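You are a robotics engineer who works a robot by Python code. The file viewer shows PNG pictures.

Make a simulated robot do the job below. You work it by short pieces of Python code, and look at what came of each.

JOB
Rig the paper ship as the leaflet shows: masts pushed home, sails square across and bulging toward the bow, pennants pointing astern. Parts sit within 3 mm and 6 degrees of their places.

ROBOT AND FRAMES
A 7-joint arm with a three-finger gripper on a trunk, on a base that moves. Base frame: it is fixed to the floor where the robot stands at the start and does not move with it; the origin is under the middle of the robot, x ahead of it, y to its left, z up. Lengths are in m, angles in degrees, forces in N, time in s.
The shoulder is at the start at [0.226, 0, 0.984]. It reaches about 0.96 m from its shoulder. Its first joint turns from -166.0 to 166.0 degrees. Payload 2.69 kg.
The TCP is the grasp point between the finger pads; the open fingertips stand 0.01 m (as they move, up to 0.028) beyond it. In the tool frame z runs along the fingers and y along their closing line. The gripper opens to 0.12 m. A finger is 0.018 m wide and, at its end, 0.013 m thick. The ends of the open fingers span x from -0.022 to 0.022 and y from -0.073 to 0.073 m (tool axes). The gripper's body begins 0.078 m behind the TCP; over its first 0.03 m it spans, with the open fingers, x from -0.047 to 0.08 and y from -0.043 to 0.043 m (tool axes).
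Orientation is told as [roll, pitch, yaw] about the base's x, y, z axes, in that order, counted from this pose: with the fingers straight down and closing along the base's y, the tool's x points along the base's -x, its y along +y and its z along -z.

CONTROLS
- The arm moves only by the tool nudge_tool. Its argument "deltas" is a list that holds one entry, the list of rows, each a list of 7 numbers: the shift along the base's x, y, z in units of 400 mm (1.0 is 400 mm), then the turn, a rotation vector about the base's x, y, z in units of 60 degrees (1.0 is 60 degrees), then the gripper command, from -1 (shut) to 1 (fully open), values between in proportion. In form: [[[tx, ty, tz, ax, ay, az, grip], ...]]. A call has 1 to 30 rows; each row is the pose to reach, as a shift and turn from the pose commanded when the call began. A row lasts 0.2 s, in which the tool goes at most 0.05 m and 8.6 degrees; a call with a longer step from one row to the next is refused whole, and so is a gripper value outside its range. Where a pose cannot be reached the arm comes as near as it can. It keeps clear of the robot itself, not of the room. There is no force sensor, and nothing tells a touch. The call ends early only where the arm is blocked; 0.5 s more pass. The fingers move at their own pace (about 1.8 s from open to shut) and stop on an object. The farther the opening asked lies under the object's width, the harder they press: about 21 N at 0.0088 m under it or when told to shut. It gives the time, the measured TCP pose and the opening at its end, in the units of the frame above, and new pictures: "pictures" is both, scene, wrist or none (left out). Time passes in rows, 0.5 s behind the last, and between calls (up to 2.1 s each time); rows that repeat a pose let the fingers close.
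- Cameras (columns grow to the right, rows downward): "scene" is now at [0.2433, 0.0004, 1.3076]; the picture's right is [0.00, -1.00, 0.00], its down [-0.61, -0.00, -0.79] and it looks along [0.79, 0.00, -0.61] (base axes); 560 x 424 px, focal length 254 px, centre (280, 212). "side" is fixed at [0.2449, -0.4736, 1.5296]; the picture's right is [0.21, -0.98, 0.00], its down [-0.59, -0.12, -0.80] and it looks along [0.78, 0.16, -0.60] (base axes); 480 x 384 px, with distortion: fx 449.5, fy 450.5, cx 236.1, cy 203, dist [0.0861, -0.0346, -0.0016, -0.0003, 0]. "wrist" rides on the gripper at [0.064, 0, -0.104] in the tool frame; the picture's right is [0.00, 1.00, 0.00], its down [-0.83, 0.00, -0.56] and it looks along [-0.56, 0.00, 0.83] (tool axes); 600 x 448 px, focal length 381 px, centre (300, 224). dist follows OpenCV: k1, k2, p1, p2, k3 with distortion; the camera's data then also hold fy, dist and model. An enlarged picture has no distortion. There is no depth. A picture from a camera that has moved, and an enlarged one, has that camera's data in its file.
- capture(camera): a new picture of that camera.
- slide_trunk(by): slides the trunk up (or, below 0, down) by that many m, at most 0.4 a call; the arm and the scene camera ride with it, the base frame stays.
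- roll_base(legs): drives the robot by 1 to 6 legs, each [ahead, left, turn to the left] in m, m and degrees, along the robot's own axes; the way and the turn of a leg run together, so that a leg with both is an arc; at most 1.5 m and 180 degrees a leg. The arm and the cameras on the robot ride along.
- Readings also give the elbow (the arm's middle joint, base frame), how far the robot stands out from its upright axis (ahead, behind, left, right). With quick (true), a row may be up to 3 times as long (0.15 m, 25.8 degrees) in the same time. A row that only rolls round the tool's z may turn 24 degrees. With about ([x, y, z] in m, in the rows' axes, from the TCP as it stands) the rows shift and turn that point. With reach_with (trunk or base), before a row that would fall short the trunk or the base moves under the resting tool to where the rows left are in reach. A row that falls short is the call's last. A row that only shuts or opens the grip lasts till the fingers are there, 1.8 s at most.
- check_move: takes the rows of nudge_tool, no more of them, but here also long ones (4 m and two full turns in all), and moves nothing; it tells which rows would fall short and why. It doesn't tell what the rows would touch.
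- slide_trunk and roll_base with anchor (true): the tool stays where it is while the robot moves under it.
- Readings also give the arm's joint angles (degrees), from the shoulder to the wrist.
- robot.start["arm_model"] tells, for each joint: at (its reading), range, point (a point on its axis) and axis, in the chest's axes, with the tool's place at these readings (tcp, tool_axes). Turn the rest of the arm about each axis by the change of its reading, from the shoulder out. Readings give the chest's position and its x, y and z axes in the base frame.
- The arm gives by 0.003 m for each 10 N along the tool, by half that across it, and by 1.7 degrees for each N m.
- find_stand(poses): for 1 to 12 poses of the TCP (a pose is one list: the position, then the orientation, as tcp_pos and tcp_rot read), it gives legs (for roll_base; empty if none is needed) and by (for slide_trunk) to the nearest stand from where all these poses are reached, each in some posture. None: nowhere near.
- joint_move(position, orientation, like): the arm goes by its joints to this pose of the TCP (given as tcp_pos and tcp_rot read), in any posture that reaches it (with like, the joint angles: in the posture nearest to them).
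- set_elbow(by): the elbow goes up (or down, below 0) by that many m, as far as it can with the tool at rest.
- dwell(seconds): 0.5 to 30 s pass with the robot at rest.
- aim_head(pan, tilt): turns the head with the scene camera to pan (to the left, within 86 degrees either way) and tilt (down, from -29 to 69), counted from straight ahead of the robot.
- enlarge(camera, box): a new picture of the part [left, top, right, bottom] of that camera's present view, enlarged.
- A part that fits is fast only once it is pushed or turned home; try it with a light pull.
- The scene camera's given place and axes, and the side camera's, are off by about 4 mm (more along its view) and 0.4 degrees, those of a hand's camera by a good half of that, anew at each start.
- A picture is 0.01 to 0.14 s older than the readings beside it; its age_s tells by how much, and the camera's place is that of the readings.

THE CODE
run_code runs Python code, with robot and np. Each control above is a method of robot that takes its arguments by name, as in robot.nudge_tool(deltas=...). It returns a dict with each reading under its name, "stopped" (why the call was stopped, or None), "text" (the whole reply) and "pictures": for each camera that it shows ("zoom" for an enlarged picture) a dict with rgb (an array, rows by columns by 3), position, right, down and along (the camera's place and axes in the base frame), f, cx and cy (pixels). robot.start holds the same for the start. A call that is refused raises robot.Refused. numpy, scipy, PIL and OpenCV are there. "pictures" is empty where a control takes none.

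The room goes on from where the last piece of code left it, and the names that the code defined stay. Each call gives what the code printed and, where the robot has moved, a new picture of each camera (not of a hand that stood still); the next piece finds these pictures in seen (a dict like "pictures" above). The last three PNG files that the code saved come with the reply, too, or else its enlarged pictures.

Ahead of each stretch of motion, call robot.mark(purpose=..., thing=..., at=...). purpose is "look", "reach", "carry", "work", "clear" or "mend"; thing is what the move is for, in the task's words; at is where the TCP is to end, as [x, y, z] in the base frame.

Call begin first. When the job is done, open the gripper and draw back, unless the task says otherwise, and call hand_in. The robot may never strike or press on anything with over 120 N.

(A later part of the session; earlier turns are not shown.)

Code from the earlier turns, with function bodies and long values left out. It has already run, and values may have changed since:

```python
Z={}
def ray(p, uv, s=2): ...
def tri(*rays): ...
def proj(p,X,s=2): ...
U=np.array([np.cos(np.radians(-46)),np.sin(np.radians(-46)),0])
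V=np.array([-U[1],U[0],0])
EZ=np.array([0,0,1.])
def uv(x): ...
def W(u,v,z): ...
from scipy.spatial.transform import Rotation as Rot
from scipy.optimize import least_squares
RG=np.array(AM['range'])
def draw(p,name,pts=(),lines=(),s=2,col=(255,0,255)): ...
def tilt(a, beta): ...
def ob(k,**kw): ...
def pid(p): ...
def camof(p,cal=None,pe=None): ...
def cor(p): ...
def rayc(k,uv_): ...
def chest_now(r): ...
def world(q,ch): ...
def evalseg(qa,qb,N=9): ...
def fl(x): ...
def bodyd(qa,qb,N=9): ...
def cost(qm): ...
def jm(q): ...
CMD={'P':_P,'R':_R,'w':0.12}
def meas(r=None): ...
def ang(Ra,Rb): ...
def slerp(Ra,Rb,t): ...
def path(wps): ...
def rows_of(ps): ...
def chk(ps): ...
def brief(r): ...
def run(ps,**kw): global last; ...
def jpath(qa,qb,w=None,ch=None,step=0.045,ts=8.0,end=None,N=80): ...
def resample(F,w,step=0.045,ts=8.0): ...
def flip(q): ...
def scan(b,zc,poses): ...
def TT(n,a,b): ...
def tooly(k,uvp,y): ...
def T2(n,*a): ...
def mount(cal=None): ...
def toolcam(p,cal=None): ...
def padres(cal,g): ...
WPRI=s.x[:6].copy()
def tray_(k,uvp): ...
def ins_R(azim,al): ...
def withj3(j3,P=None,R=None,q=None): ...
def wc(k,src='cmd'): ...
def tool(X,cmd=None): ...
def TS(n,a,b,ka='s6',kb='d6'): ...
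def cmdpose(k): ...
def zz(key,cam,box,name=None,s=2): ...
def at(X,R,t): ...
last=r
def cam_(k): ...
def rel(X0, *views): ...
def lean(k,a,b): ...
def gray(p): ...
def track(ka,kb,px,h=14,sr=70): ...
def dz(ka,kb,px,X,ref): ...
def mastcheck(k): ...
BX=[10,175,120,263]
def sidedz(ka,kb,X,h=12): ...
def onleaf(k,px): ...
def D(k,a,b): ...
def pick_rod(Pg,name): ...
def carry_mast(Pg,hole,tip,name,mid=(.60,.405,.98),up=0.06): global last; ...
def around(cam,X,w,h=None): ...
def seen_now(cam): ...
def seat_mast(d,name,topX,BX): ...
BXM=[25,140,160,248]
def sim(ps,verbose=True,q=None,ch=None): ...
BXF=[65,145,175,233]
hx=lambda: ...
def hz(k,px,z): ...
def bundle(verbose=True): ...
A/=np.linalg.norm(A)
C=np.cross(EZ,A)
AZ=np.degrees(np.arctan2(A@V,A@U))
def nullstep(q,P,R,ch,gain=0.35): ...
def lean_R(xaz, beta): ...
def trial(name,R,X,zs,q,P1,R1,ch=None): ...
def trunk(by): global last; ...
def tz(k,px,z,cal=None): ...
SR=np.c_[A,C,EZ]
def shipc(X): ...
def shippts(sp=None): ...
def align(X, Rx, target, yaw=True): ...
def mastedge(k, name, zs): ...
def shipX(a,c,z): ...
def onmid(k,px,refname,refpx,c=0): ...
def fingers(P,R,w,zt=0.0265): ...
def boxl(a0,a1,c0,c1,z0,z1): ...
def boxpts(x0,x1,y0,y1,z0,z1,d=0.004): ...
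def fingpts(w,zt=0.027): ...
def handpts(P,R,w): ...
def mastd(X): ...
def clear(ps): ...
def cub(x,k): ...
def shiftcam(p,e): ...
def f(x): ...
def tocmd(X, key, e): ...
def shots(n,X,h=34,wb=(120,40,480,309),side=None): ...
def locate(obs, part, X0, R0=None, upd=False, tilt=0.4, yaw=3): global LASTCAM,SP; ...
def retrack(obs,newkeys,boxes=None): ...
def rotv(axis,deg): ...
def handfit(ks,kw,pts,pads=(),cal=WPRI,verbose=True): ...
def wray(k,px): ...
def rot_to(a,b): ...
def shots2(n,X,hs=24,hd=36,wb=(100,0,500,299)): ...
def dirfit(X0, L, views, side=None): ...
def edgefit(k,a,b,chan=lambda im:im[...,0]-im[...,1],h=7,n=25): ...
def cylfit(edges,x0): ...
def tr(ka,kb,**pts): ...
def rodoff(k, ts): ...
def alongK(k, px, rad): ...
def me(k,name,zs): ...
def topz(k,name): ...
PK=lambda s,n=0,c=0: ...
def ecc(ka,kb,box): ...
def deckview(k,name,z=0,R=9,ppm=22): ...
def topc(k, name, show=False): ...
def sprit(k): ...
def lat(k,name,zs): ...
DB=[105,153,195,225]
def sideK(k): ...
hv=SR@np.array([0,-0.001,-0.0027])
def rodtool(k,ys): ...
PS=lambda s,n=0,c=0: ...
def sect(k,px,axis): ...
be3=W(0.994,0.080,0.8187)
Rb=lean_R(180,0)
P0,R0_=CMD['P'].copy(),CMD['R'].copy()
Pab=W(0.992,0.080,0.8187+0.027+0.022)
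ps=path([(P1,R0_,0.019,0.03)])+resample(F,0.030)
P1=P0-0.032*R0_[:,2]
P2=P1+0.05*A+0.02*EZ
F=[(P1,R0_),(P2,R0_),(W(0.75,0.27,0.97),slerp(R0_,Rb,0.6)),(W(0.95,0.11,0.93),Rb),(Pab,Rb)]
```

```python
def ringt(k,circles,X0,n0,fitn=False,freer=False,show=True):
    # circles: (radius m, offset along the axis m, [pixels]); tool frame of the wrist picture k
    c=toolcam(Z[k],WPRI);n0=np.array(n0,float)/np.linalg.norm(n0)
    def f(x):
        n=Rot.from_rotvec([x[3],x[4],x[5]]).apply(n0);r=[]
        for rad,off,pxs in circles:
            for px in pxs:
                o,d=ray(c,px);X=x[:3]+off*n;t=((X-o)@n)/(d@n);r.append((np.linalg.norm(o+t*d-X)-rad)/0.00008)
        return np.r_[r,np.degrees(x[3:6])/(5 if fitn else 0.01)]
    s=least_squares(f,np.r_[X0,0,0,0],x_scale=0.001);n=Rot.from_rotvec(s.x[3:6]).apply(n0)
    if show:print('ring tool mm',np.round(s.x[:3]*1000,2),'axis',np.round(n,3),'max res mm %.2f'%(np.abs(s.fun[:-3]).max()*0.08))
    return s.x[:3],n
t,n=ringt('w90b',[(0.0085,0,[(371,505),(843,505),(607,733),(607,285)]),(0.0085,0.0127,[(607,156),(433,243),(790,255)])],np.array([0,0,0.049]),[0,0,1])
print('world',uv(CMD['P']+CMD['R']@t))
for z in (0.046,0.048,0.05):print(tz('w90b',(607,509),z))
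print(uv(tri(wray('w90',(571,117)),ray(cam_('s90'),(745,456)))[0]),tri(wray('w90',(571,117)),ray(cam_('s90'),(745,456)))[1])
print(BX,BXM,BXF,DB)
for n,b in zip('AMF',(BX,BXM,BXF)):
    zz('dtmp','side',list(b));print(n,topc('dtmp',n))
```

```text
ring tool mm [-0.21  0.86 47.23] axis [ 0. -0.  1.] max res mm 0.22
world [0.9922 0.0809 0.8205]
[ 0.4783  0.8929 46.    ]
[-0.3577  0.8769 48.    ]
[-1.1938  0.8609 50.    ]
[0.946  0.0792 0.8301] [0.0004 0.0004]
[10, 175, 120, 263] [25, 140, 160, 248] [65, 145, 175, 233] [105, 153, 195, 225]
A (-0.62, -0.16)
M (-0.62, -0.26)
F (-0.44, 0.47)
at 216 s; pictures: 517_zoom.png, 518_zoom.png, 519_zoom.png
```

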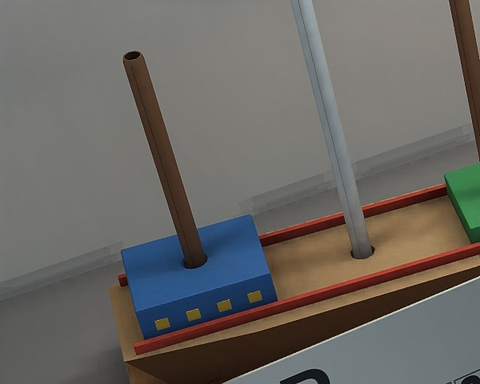

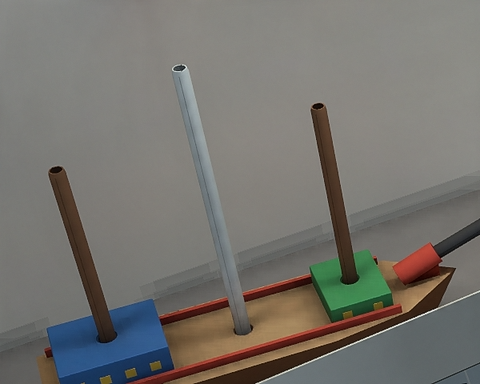

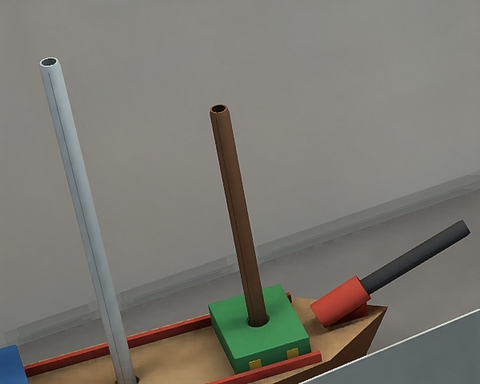

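```python
Pg=CMD['P']+CMD['R']@(t-np.array([0,0,0.0178]))+0.0005*EZ
print(uv(Pg))
robot.mark(purpose='reach',thing='black bead',at=fl(Pg))
run(path([(Pg+0.008*EZ,Rb,0.028,0.03),(Pg,Rb,0.028,0.01),(Pg,Rb,0.012)]))
zz('w91','wrist',[130,60,470,314],'w91.png')
zz('w91b','wrist',[226,130,366,235],'w91b.png')
```

```text
[0.9922 0.0809 0.8388]
t 218.1 tcp [0.9913 0.0797 0.8389] dev mm(u,v,z) [-0.9 -1.2  0.1] rot dev 0.17 w 0.0156 q [116.6, 90.5, -84.5, 96.2, 91.0, -95.4, 69.8] elbow [ 0.8346 -0.2431  1.0408] chest z 1.0329 stopped None
at 218 s; pictures: scene, wrist, side, w91.png, w91b.png
```

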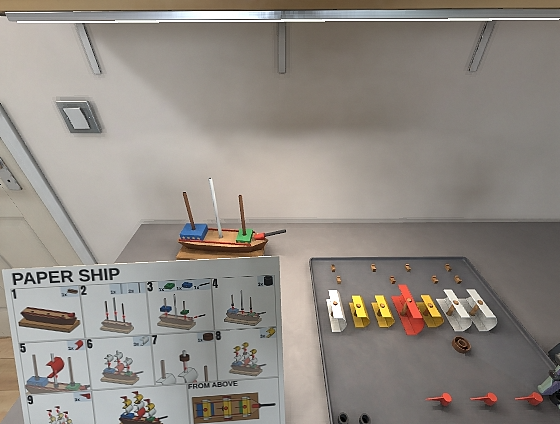

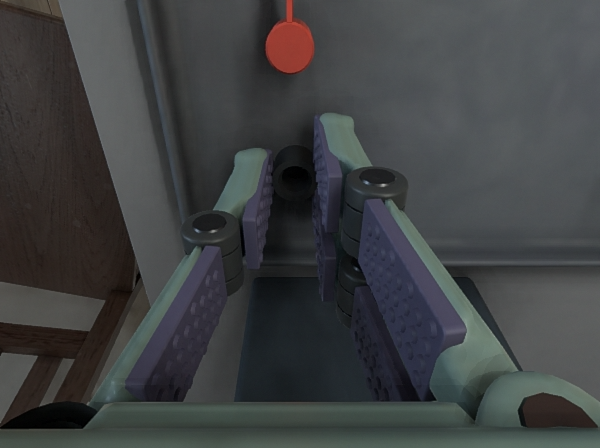

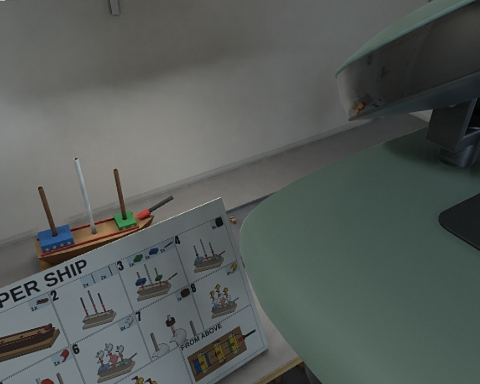

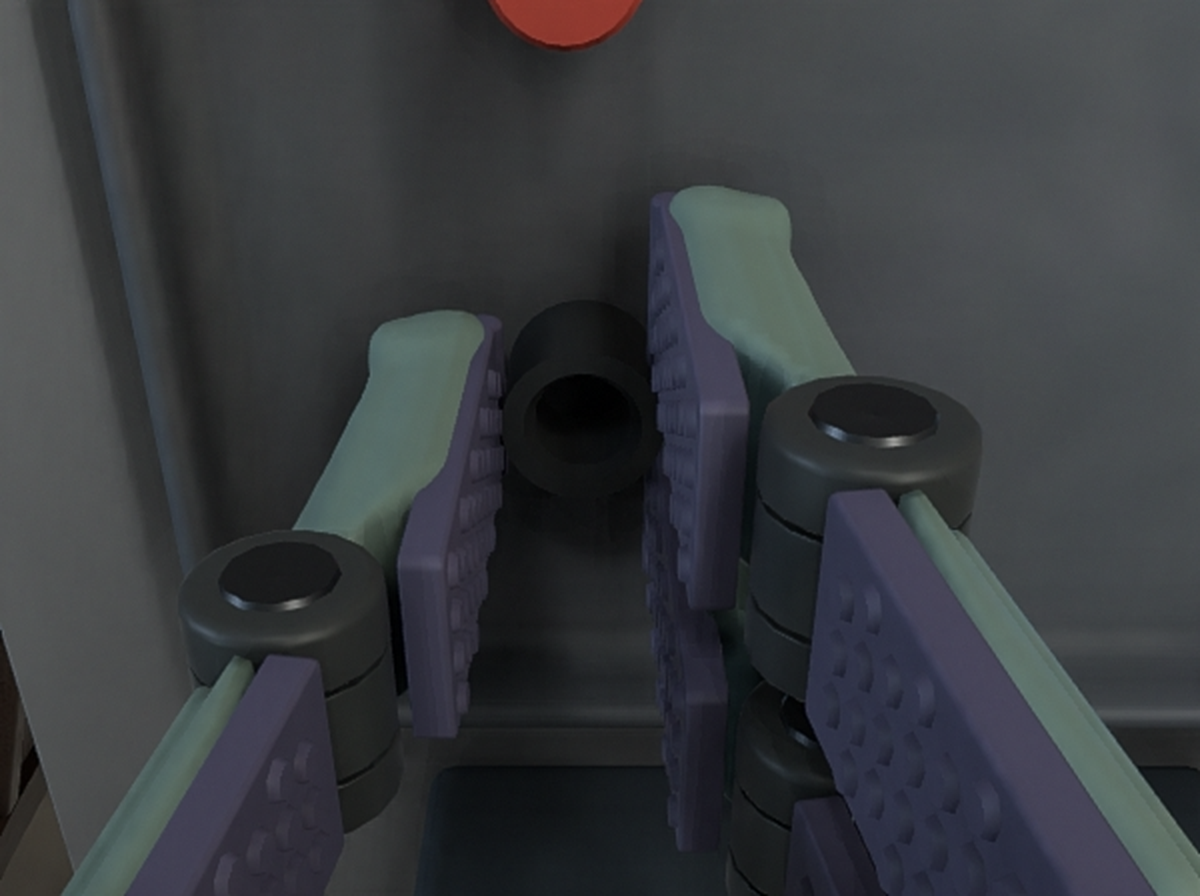

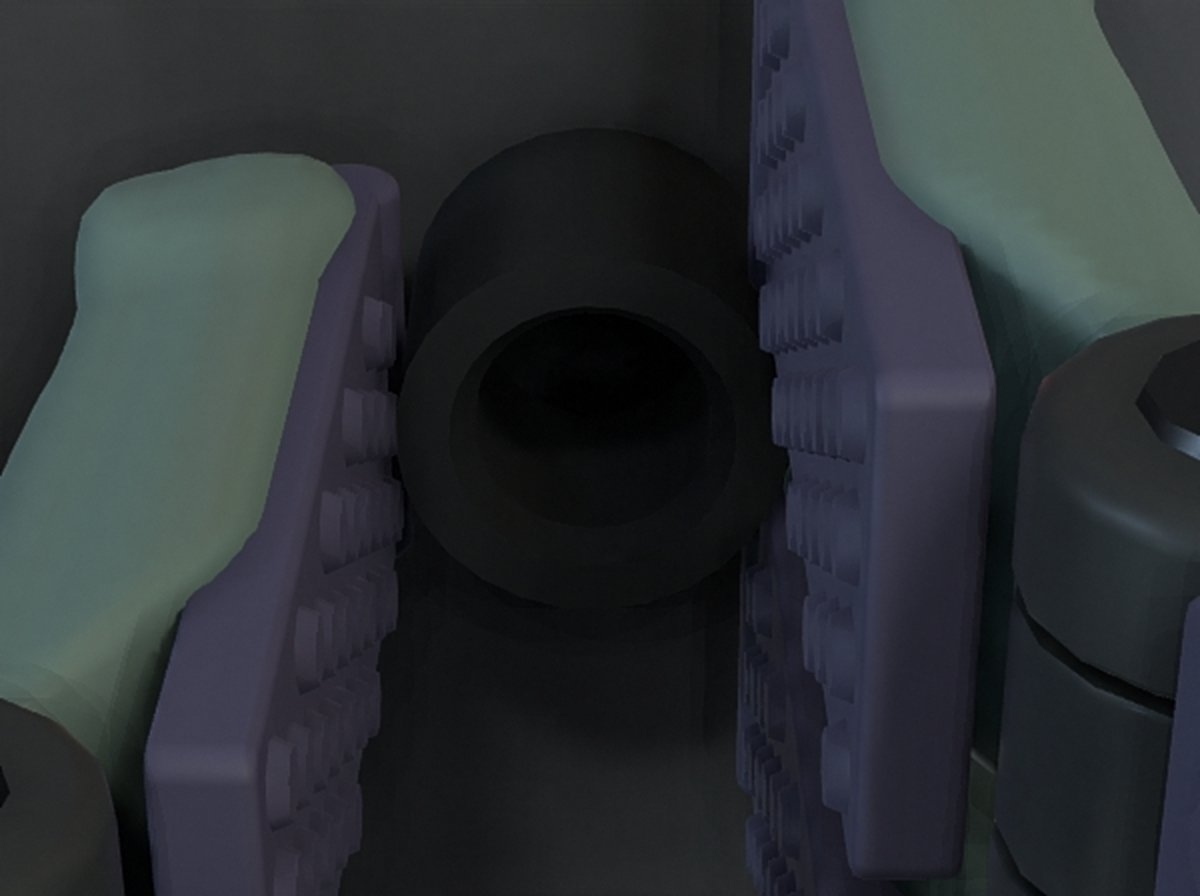

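```python
tb,nb=ringt('w91b',[(0.0085,0,[(398,430),(593,607),(593,262),(450,556),(733,560)]),(0.00618,0,[(449,432),(737,432),(593,307)]),(0.0085,0.0127,[(595,128),(450,197),(730,182)])],np.array([0,0,0.018]),[0,0,1])
Rv=lean_R(AZ+180,0);print(SR.T@hv*1000)
tbb=tb+np.array([0,0,0.0127])
def overmast(n,R,t,gap): return at(shippts()['t'+n]-hv+gap*EZ,R,t)
PA=overmast('A',Rv,tbb,0.007);print(uv(PA))
P1=CMD['P']+0.045*EZ
F=[(CMD['P'],Rb),(P1,Rb),(W(0.93,0.14,0.94),Rb),(W(0.58,0.35,1.03),Rv),(W(0.42,0.39,1.06),Rv),(W(0.30,0.405,1.065),Rv),(PA+0.012*EZ-0.02*C,Rv),(PA,Rv)]
ps=resample(F,0.012);sim(ps);clear(ps);chk(ps)
```

```text
ring tool mm [-0.04  0.61 18.9 ] axis [0. 0. 1.] max res mm 0.43
[ 0.  -1.  -2.7]
[0.2411 0.4795 1.0497]
sim: n 22 q [   0.  114.  -92.   44.  108. -106.  142.] elbow [0.4645 0.2162 1.1773] min elbow z 1.061 leaf 0.095 err 0.0000 wrist top 1.300 margin 7
hand: leaflet 0.137 masts mm {'A': np.float64(14.3), 'M': np.float64(28.7), 'F': np.float64(52.7)} lowest z 0.8554
every row is in reach
at 218 s; pictures: scene, wrist, side
```

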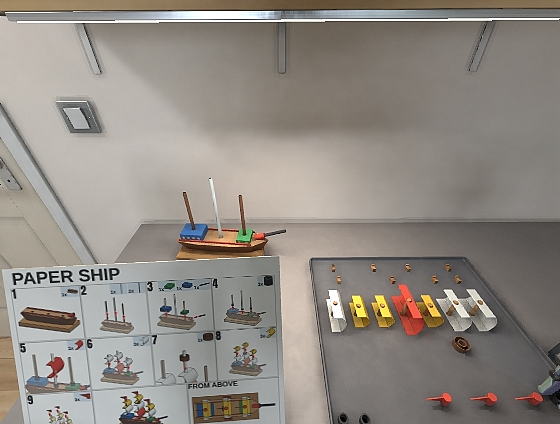

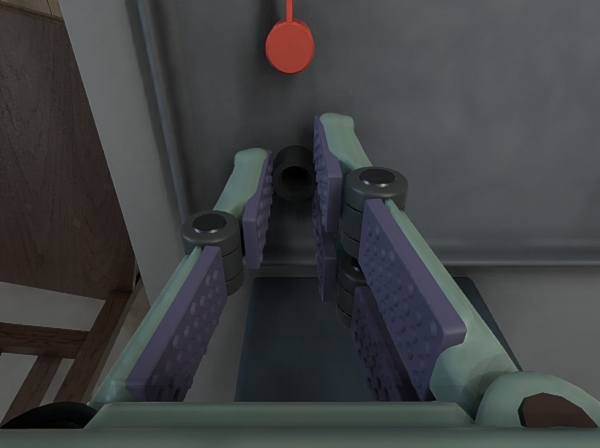

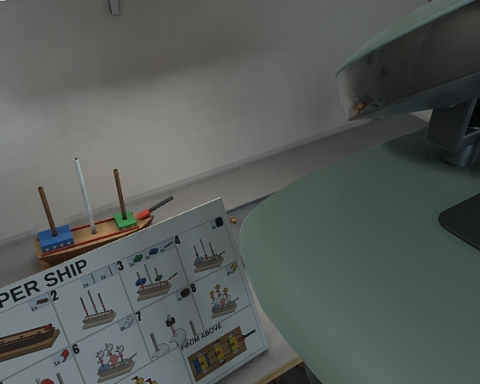

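```python
robot.mark(purpose='carry',thing='black bead',at=fl(PA))
run(ps)
tA=shippts()['tA']
shots2(92,tA+0.012*EZ,hs=18,hd=24,wb=(206,90,386,225))
```

```text
t 223.1 tcp [0.2411 0.4781 1.049 ] dev mm(u,v,z) [ 0.  -1.4 -0.7] rot dev 0.24 w 0.0156 q [0.4, 113.7, -91.8, 43.8, 108.2, -106.0, 141.5] elbow [0.4631 0.2161 1.1783] chest z 1.0328 stopped None
at 223 s; pictures: scene, wrist, side, s92.png, w92.png, d92.png
```

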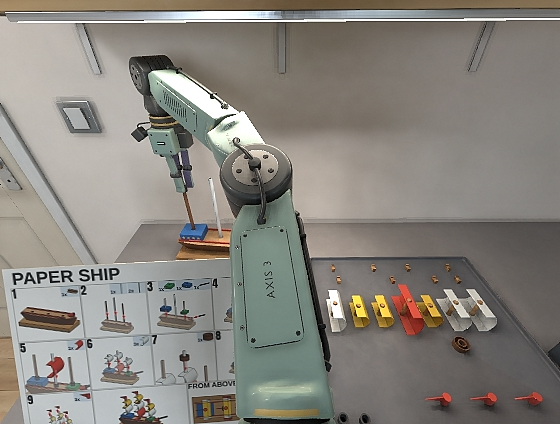

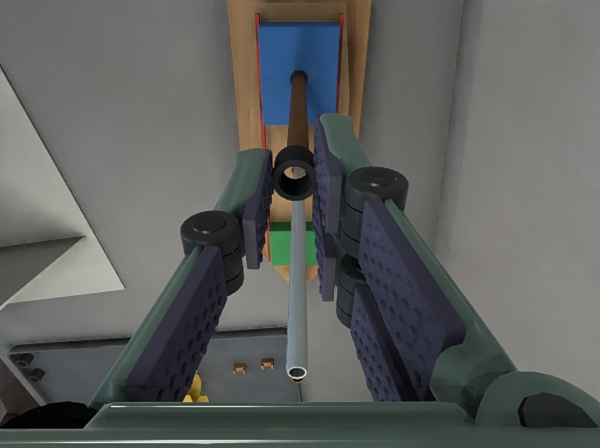

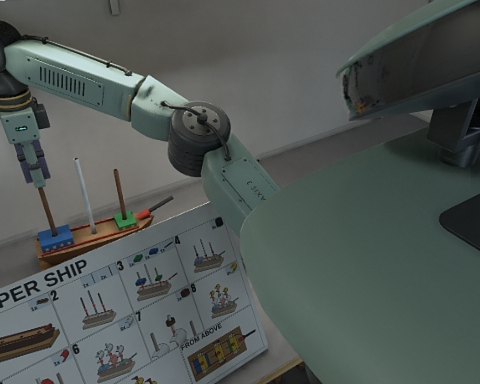

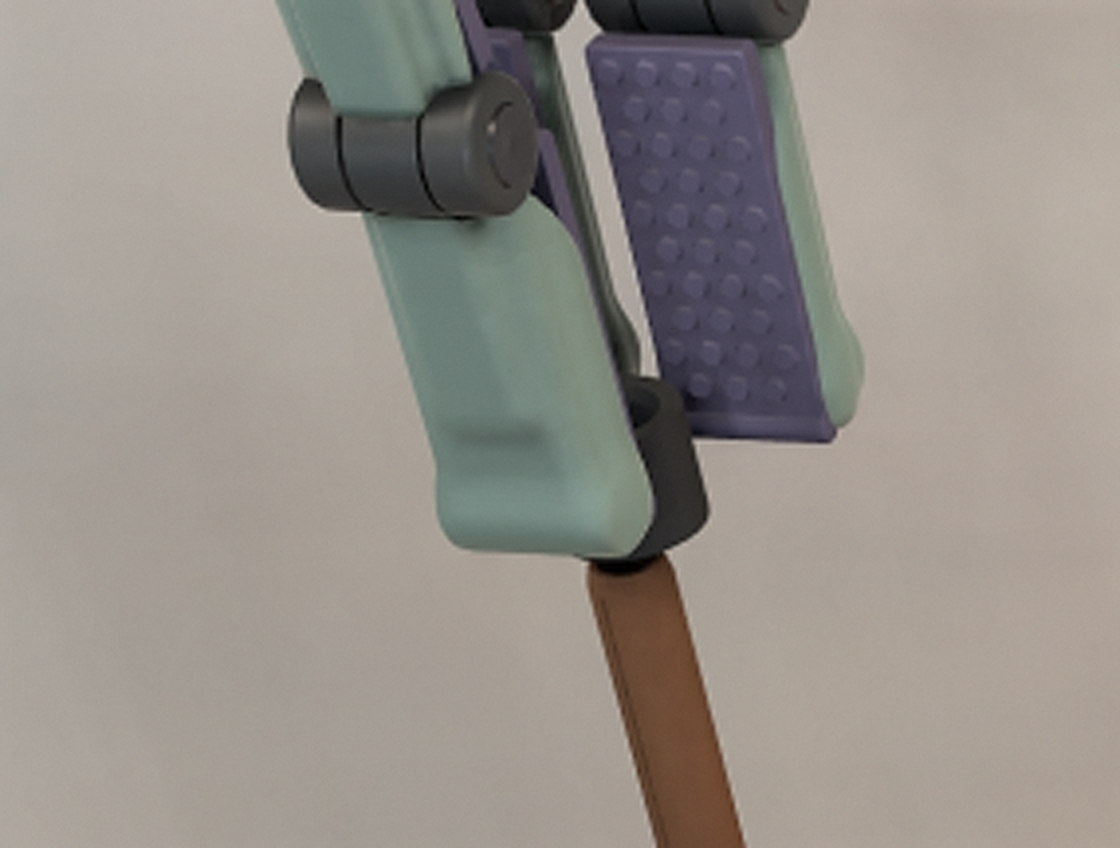

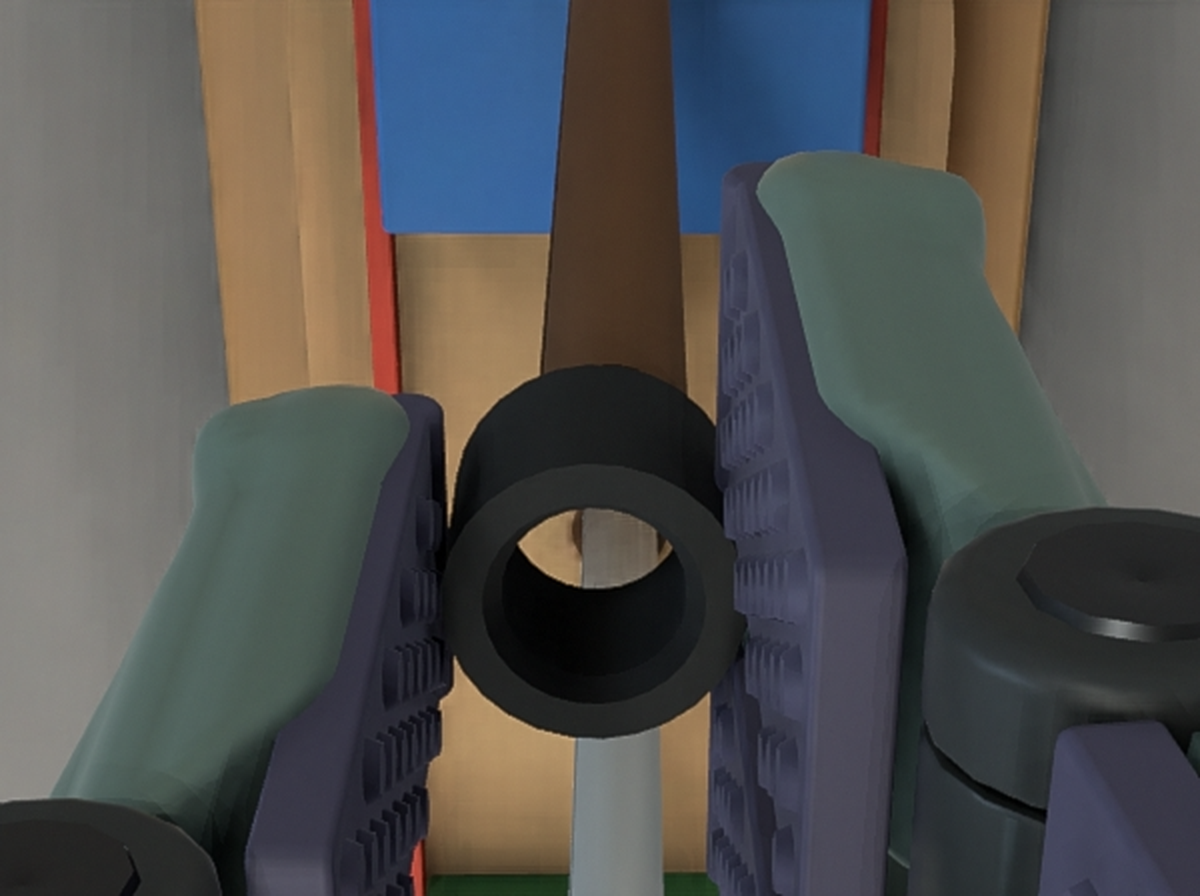

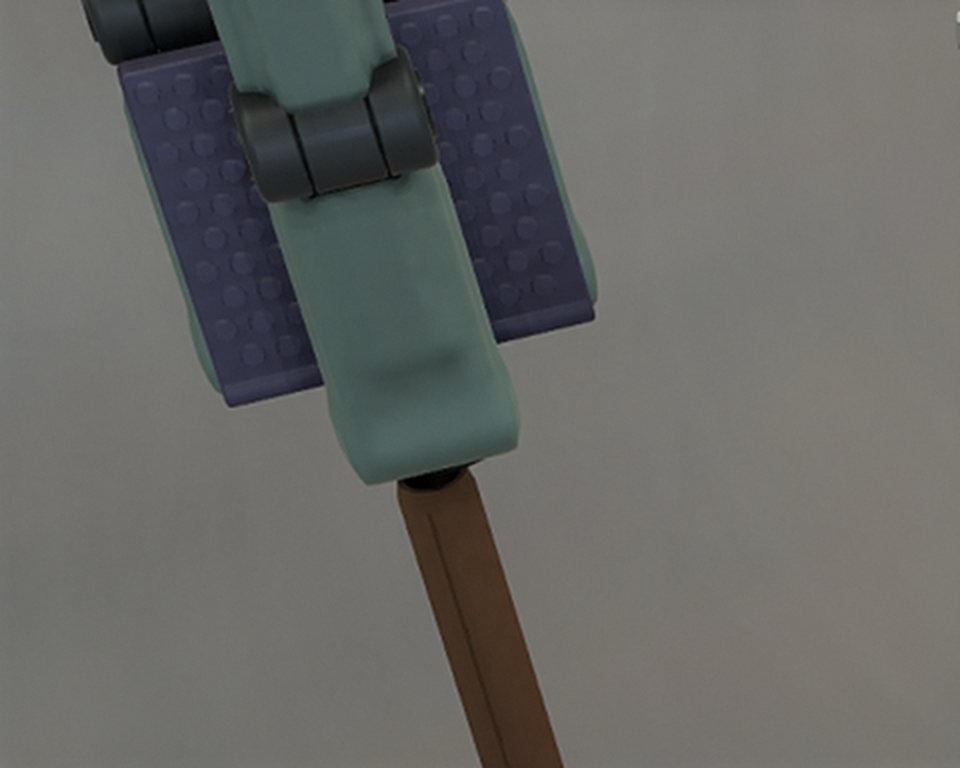

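```python
MT={'A':(-0.6,-0.18),'M':(-0.6,-0.25),'F':(-0.4,0.5)}
def mtop(n): return shippts()['t'+n]+(MT[n][0]*A+MT[n][1]*C)/1000
def hoffs(n,views,prior=0.003):
    # true-minus-commanded shift of the hand relative to mast n. views: key -> dict(top=px, line=[px], pts=[(tool mm, px)], w=(px,width))
    T=mtop(n);B=shippts()['h'+n];fx=[k for k in views if Z[k]['cam']!='wrist']
    def f(x):
        d=x[:3];r=[(d-hv)/prior]
        for k,o in views.items():
            P,R=Z[k]['cmd']
            if k in fx:
                c=cam_(k);off=x[3+2*fx.index(k):][:2]*1e4;pr=lambda X:proj(c,X)+off;sg=2.0;r.append(off/100)
            else:
                c=toolcam(Z[k],WPRI);pr=lambda X:proj(c,R.T@(X-P-d));sg=2.5
            if 'top' in o:r.append((pr(T)-o['top'])/sg/o.get('st',1))
            a,b=pr(T),pr(T+0.2*(B-T));t=(b-a)/np.linalg.norm(b-a)
            for px in o.get('line',()):r.append([(np.array(px,float)-a)@np.array([-t[1],t[0]])/sg])
            for tp,px in o.get('pts',()):r.append((pr(P+d+R@np.array(tp)/1000)-px)/sg)
        return np.concatenate(r)
    s=least_squares(f,np.r_[hv,np.zeros(2*len(fx))],x_scale=0.001);d=s.x[:3];cov=np.linalg.inv(s.jac.T@s.jac)[:3,:3]
    print('hand true-cmd (a,c,z)',np.round(SR.T@d*1000,2),'sd',np.round(np.sqrt(np.diag(SR.T@cov@SR))*1000,2),'res',np.round(s.fun[3:],1));return d
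tb,nb=ringt('w92',[(0.0085,0,[(444,600),(594,738),(594,464),(490,700),(700,698)]),(0.00618,0,[(483,600),(705,600),(594,704)]),(0.0085,0.0127,[(598,364),(480,432),(700,412)])],np.array([0,0,0.018]),[0,0,1])
tbb=tb+np.array([0,0,0.0127])
d=hoffs('A',{'w92':dict(line=[(614,372),(617,150)]),
 'd92':dict(top=(435,477),line=[(441,500),(523,768)],pts=[((21.7,7.8,27),(229,406)),((-21.7,7.8,27),(596,319))]),
 's92':dict(top=(628,560),line=[(635,590),(700,848)],pts=[((-21.7,7.8,27),(834,439))])})
print('bead bottom - top',SR.T@(CMD['P']+d+CMD['R']@tbb-mtop('A'))*1000)
```

```text
ring tool mm [-0.54  0.58 20.05] axis [0. 0. 1.] max res mm 0.40
hand true-cmd (a,c,z) [ 1.44 -2.05 -1.21] sd [0.17 0.12 0.26] res [ 0.3  0.5  0.   0.  -1.2  0.4 -0.7  0.3  1.3 -0.5  0.4 -0.   0.1  0.  -0.2  0.   0.3  1.8 -1.8  0.5]
bead bottom - top [ 2.543  -0.8988  7.3459]
at 223 s; pictures: none, as the robot has not moved
```

```python
print(shipc(cam_('d92')['position'])*1000,shipc(cam_('s92')['position'])*1000)
def circ(X,n,r,N=40):
    n=np.array(n,float);e1=np.cross(n,[0.3,0.9,0.1]);e1/=np.linalg.norm(e1);e2=np.cross(n,e1)
    return [X+r*(np.cos(t)*e1+np.sin(t)*e2) for t in np.linspace(0,2*np.pi,N)]
tb=np.array([0,0.00058,0.0188]);tbb=tb+np.array([0,0,0.0127])
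def over(k,n,toppx,Ls,name):
    c=dict(cam_(k));o=(np.array(toppx)-proj(c,mtop(n)))/2;c['cx']+=o[0];c['cy']+=o[1]
    T=mtop(n);draw(c,name,lines=Ls+[circ(T,EZ,0.004),circ(T-0.003*EZ,EZ,0.00467),circ(T-0.025*EZ,EZ,0.00467)])
Pt=CMD['P']+d;R=CMD['R']
Ls=fingers(Pt,R,0.0156,0.027)+[circ(Pt+R@tb,EZ,0.0085),circ(Pt+R@tbb,EZ,0.0085)]
over('d92','A',(435,477),Ls,'a.png');over('s92','A',(628,560),Ls,'b.png')
```

```text
[ -65.6464 -845.8379  668.2937] [ 230.2314 -546.6244  495.7196]
at 223 s; pictures: a.png, b.png
```

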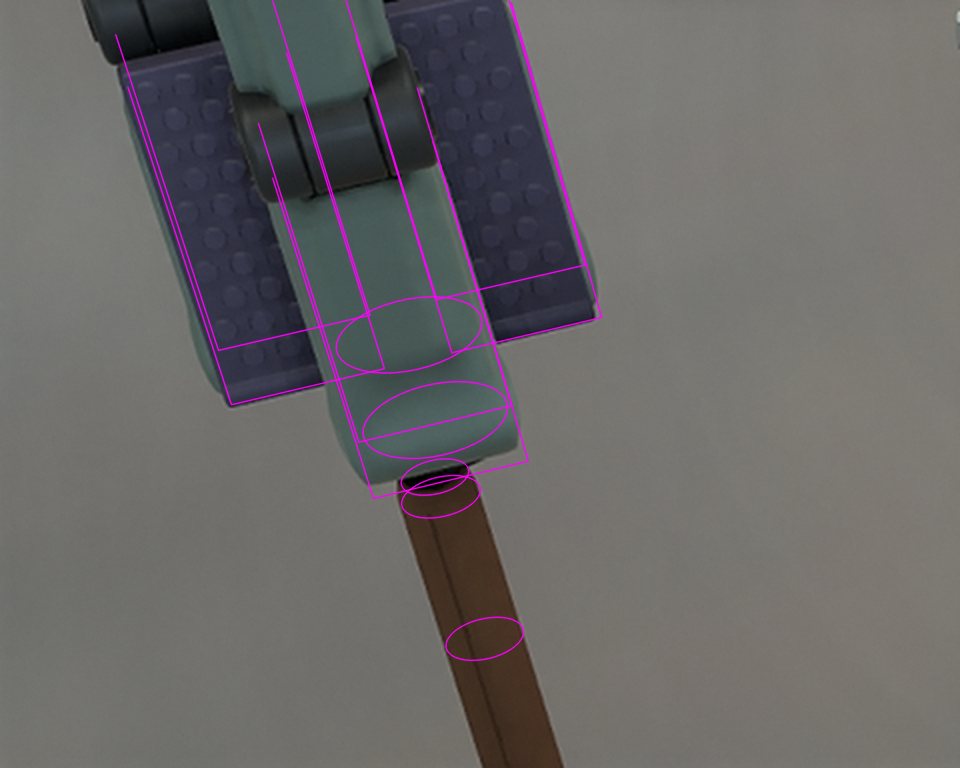

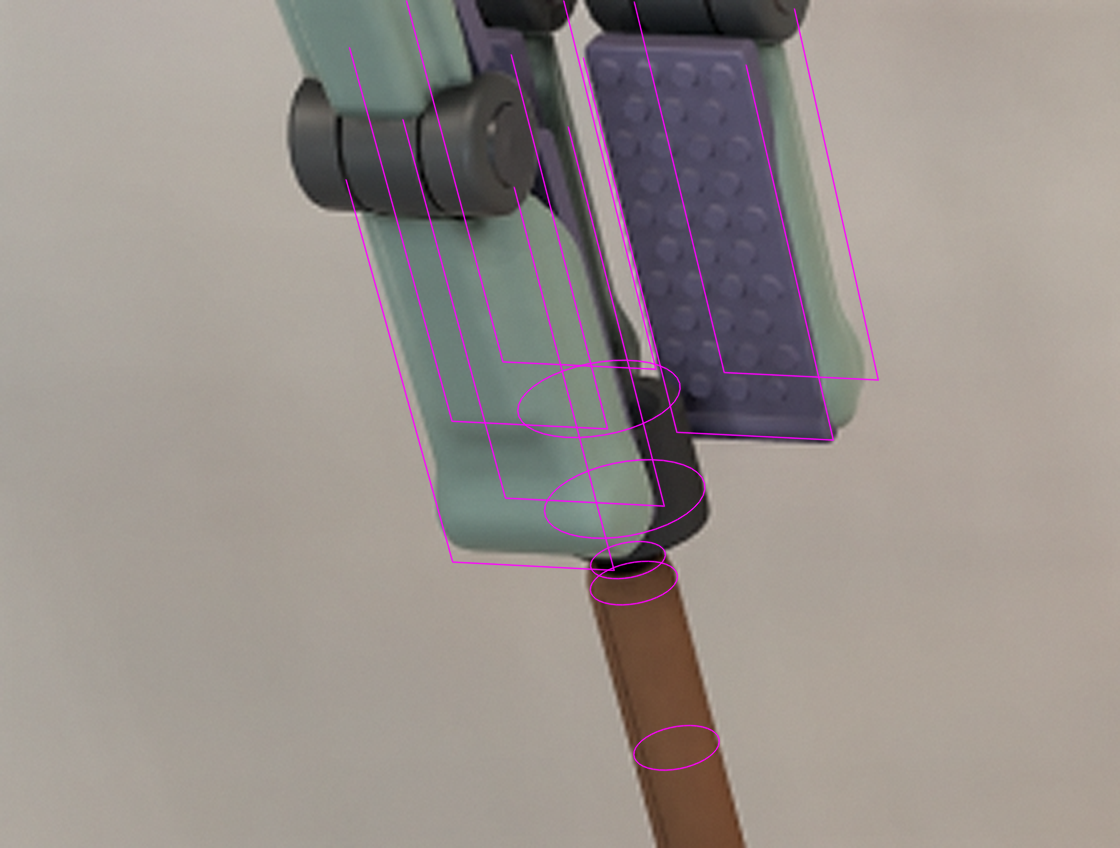

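```python
tb=np.array([-0.0002,0.00058,0.0208]);tbb=tb+np.array([0,0,0.0127])
Pn=CMD['P']+(-1.8*A+0.9*C-4*EZ)/1000
run(path([(Pn,Rv,None)]))
shots2(93,tA+0.012*EZ,hs=18,hd=24,wb=(206,90,386,225))
```

```text
t 223.7 tcp [0.2391 0.4799 1.0446] dev mm(u,v,z) [-0.3 -0.7 -1.1] rot dev 0.22 w 0.0156 q [0.3, 114.4, -94.2, 44.0, 110.1, -104.6, 141.4] elbow [0.4627 0.2152 1.1779] chest z 1.0314 stopped None
at 224 s; pictures: scene, wrist, side, s93.png, w93.png, d93.png
```

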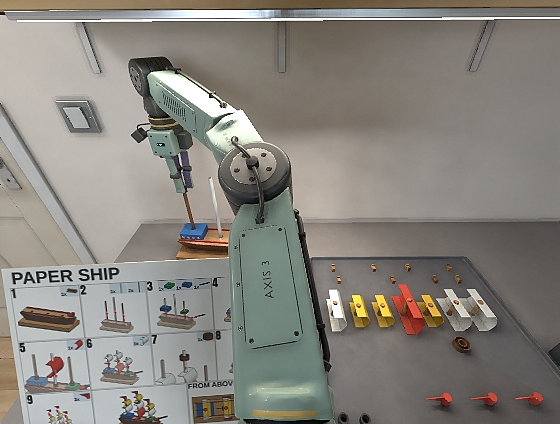

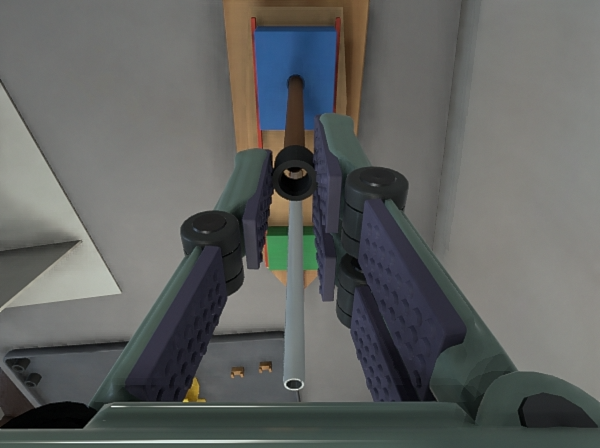

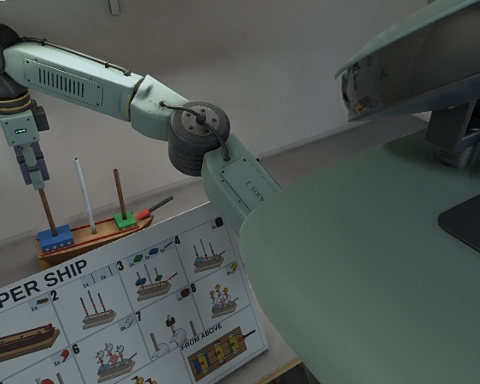

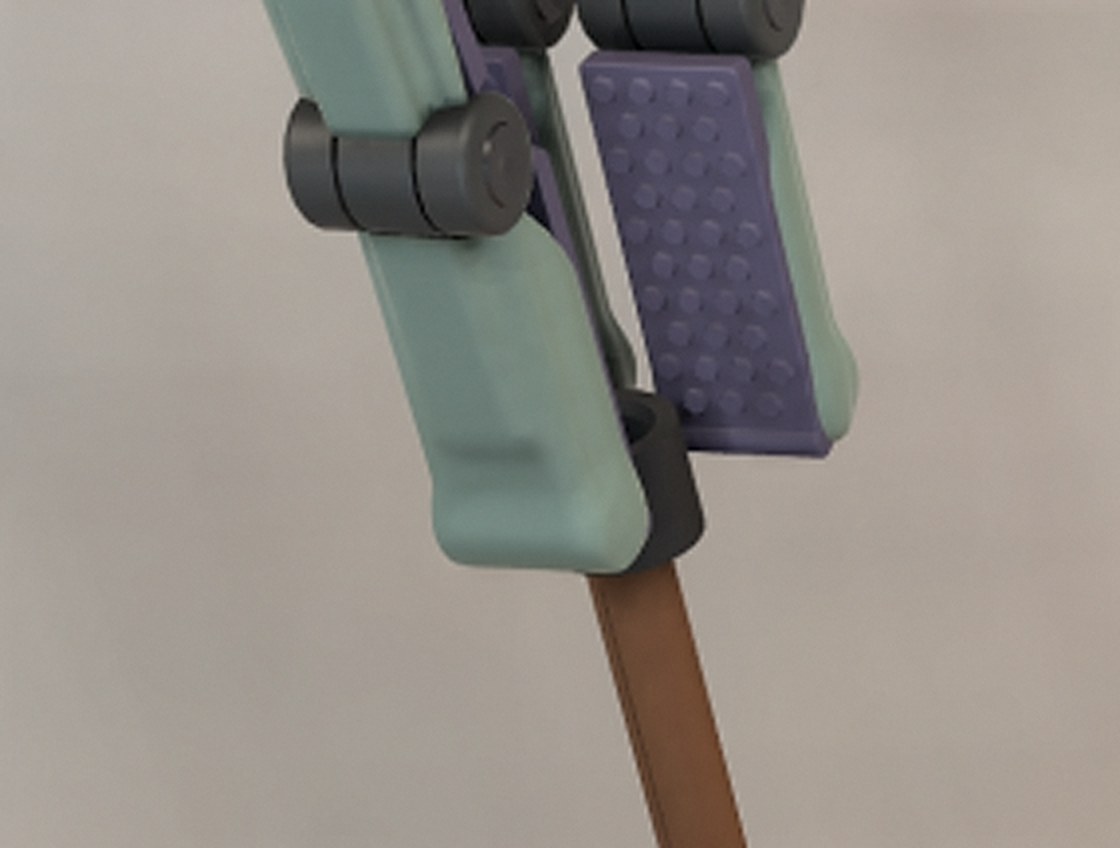

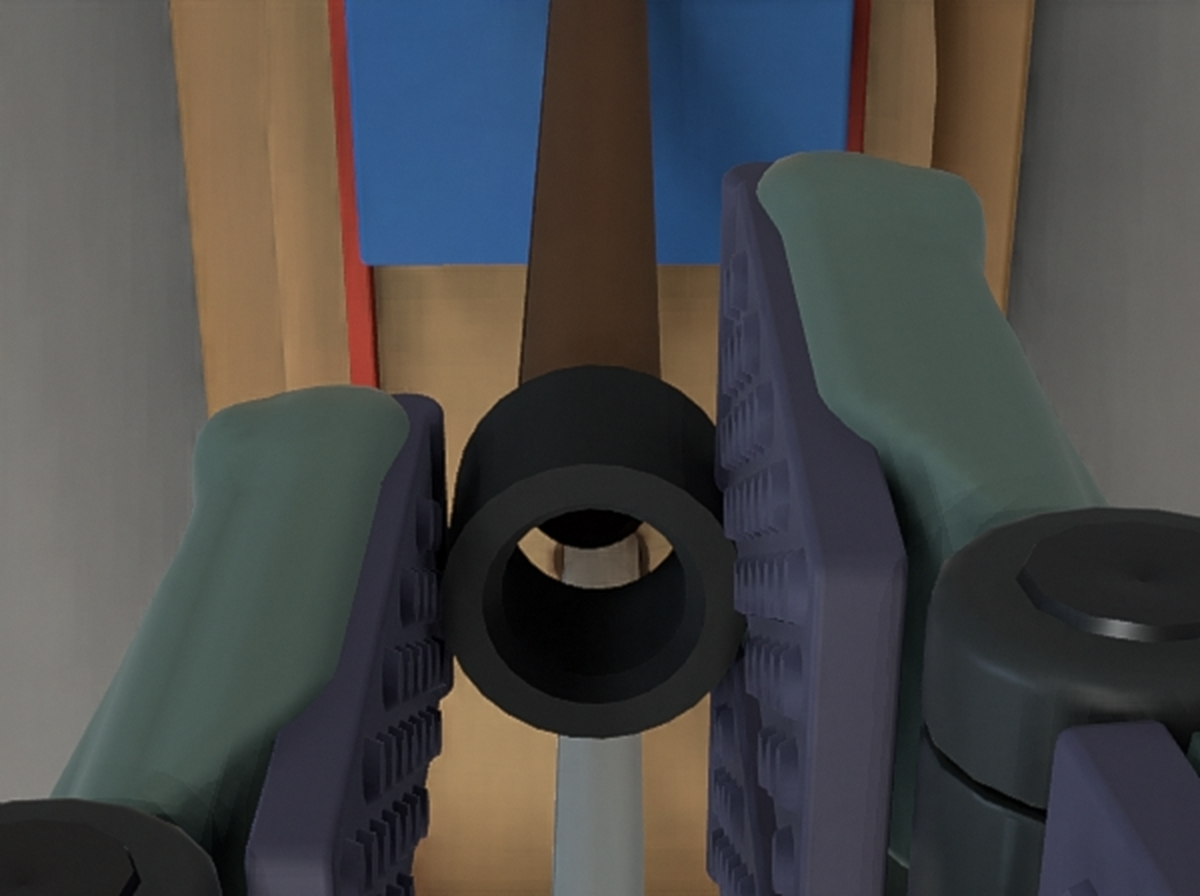

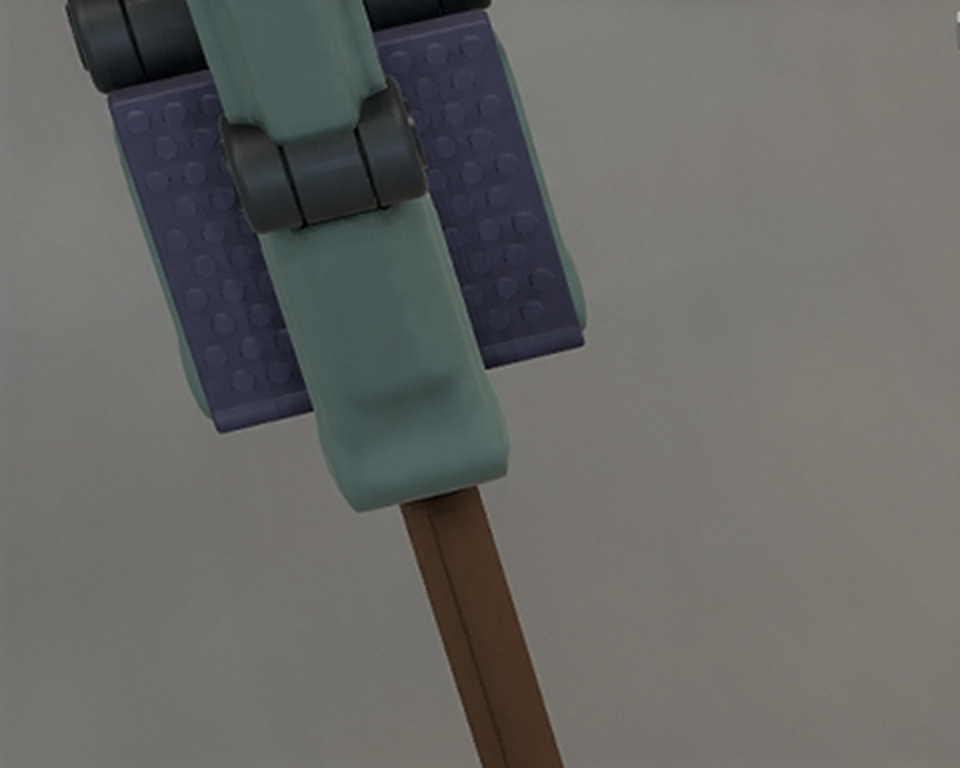

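```python
Pn=CMD['P']+(0.2*A-0.3*C-16*EZ)/1000
robot.mark(purpose='carry',thing='black bead',at=fl(Pn))
run(path([(Pn,Rv,None,0.006)]))
zz('w94','wrist',[206,90,386,225],'w94.png');zz('d94','side',[0,140,165,272],'d94.png')
```

```text
t 224.8 tcp [0.2396 0.4803 1.0291] dev mm(u,v,z) [ 0.  -0.  -0.6] rot dev 0.17 w 0.0156 q [1.7, 113.3, -93.8, 47.0, 109.6, -103.0, 142.7] elbow [0.4687 0.22   1.1724] chest z 1.0315 stopped None
at 225 s; pictures: scene, wrist, side, w94.png, d94.png
```

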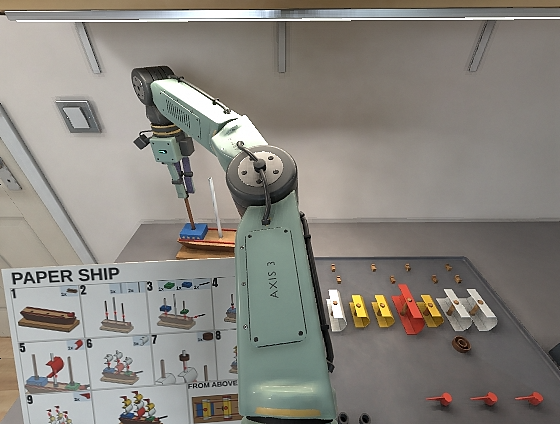

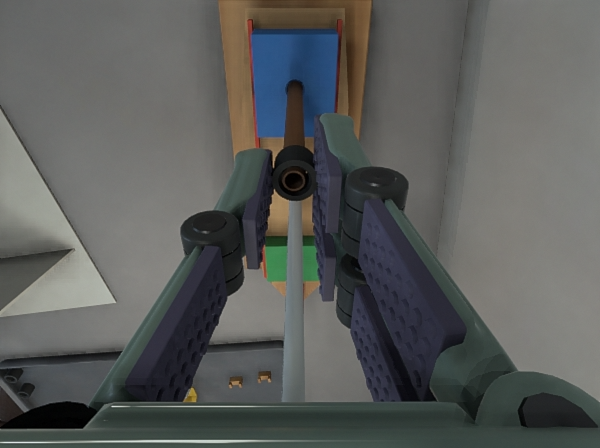

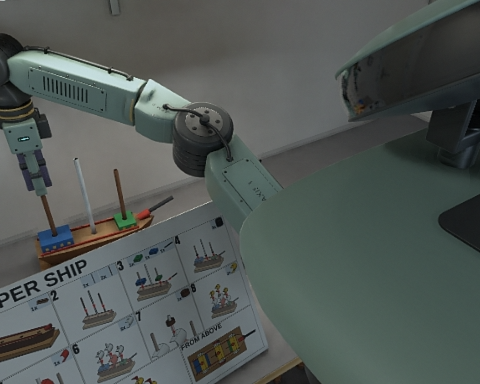

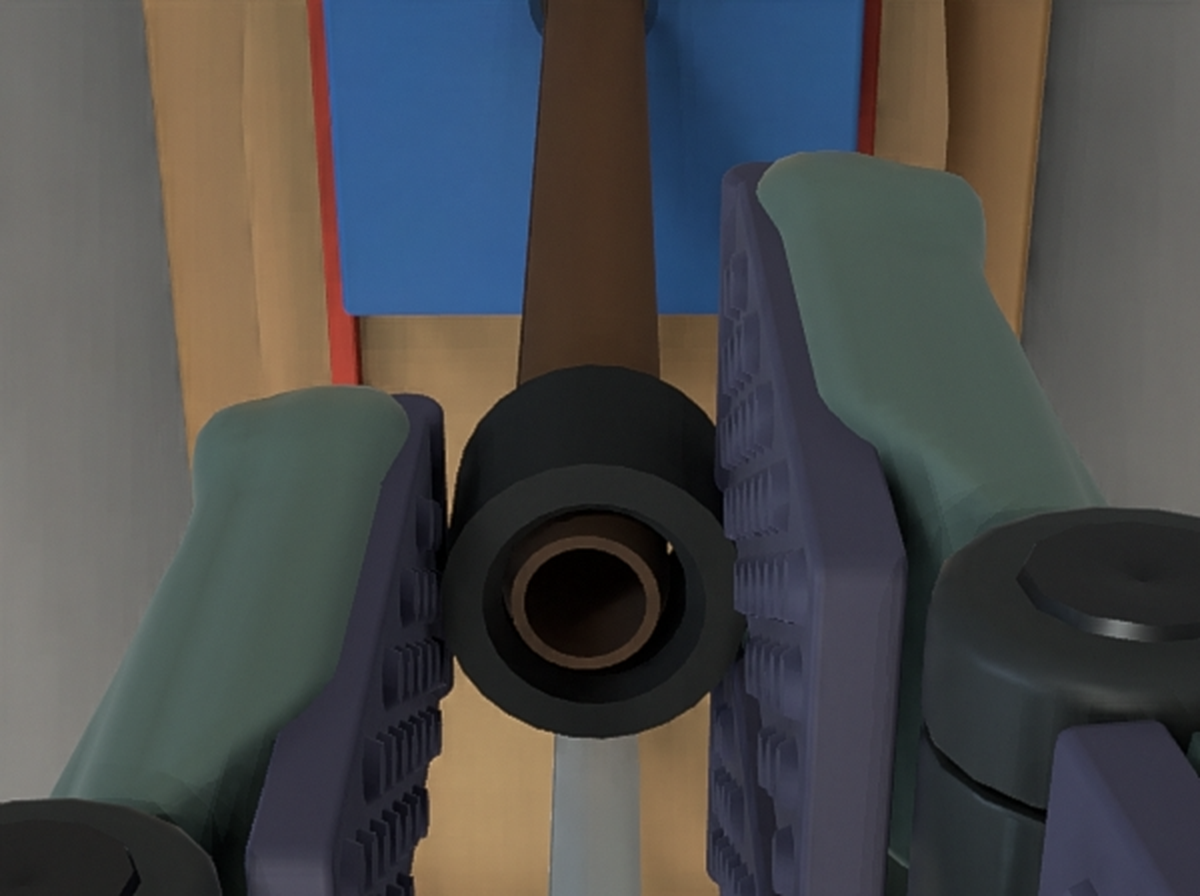

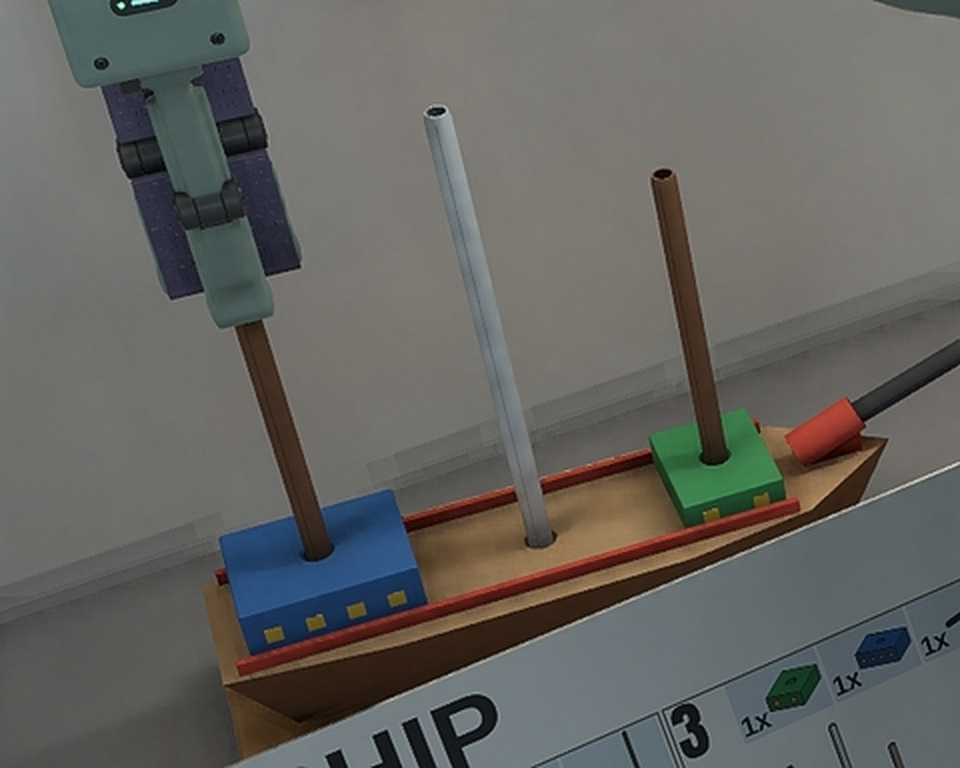

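```python
print(last['trunk travel left (down, up)'],RG)
be2=W(0.6378,0.051,0.8187);be1=W(0.6005,0.0525,0.8187)
R2b=tilt(V,20);t2=np.array([-0.0054,0,0.0211])
def simch(dz):
    ch=chest_now(last);ch=list(ch) if isinstance(ch,tuple) else ch
    return ch
print(chest_now(last))
```

```text
[-0.61, 0.003] [[-164.  164.]
 [ -66.  124.]
 [-147.  147.]
 [   2.  147.]
 [-164.  164.]
 [-115.  115.]
 [-172.  172.]]
(array([ 0.5813, -0.6067,  1.0315]), array([[ 0.7178, -0.6963,  0.    ],
       [ 0.6963,  0.7178, -0.0001],
       [ 0.    ,  0.0001,  1.    ]]))
at 225 s; pictures: none, as the robot has not moved
```

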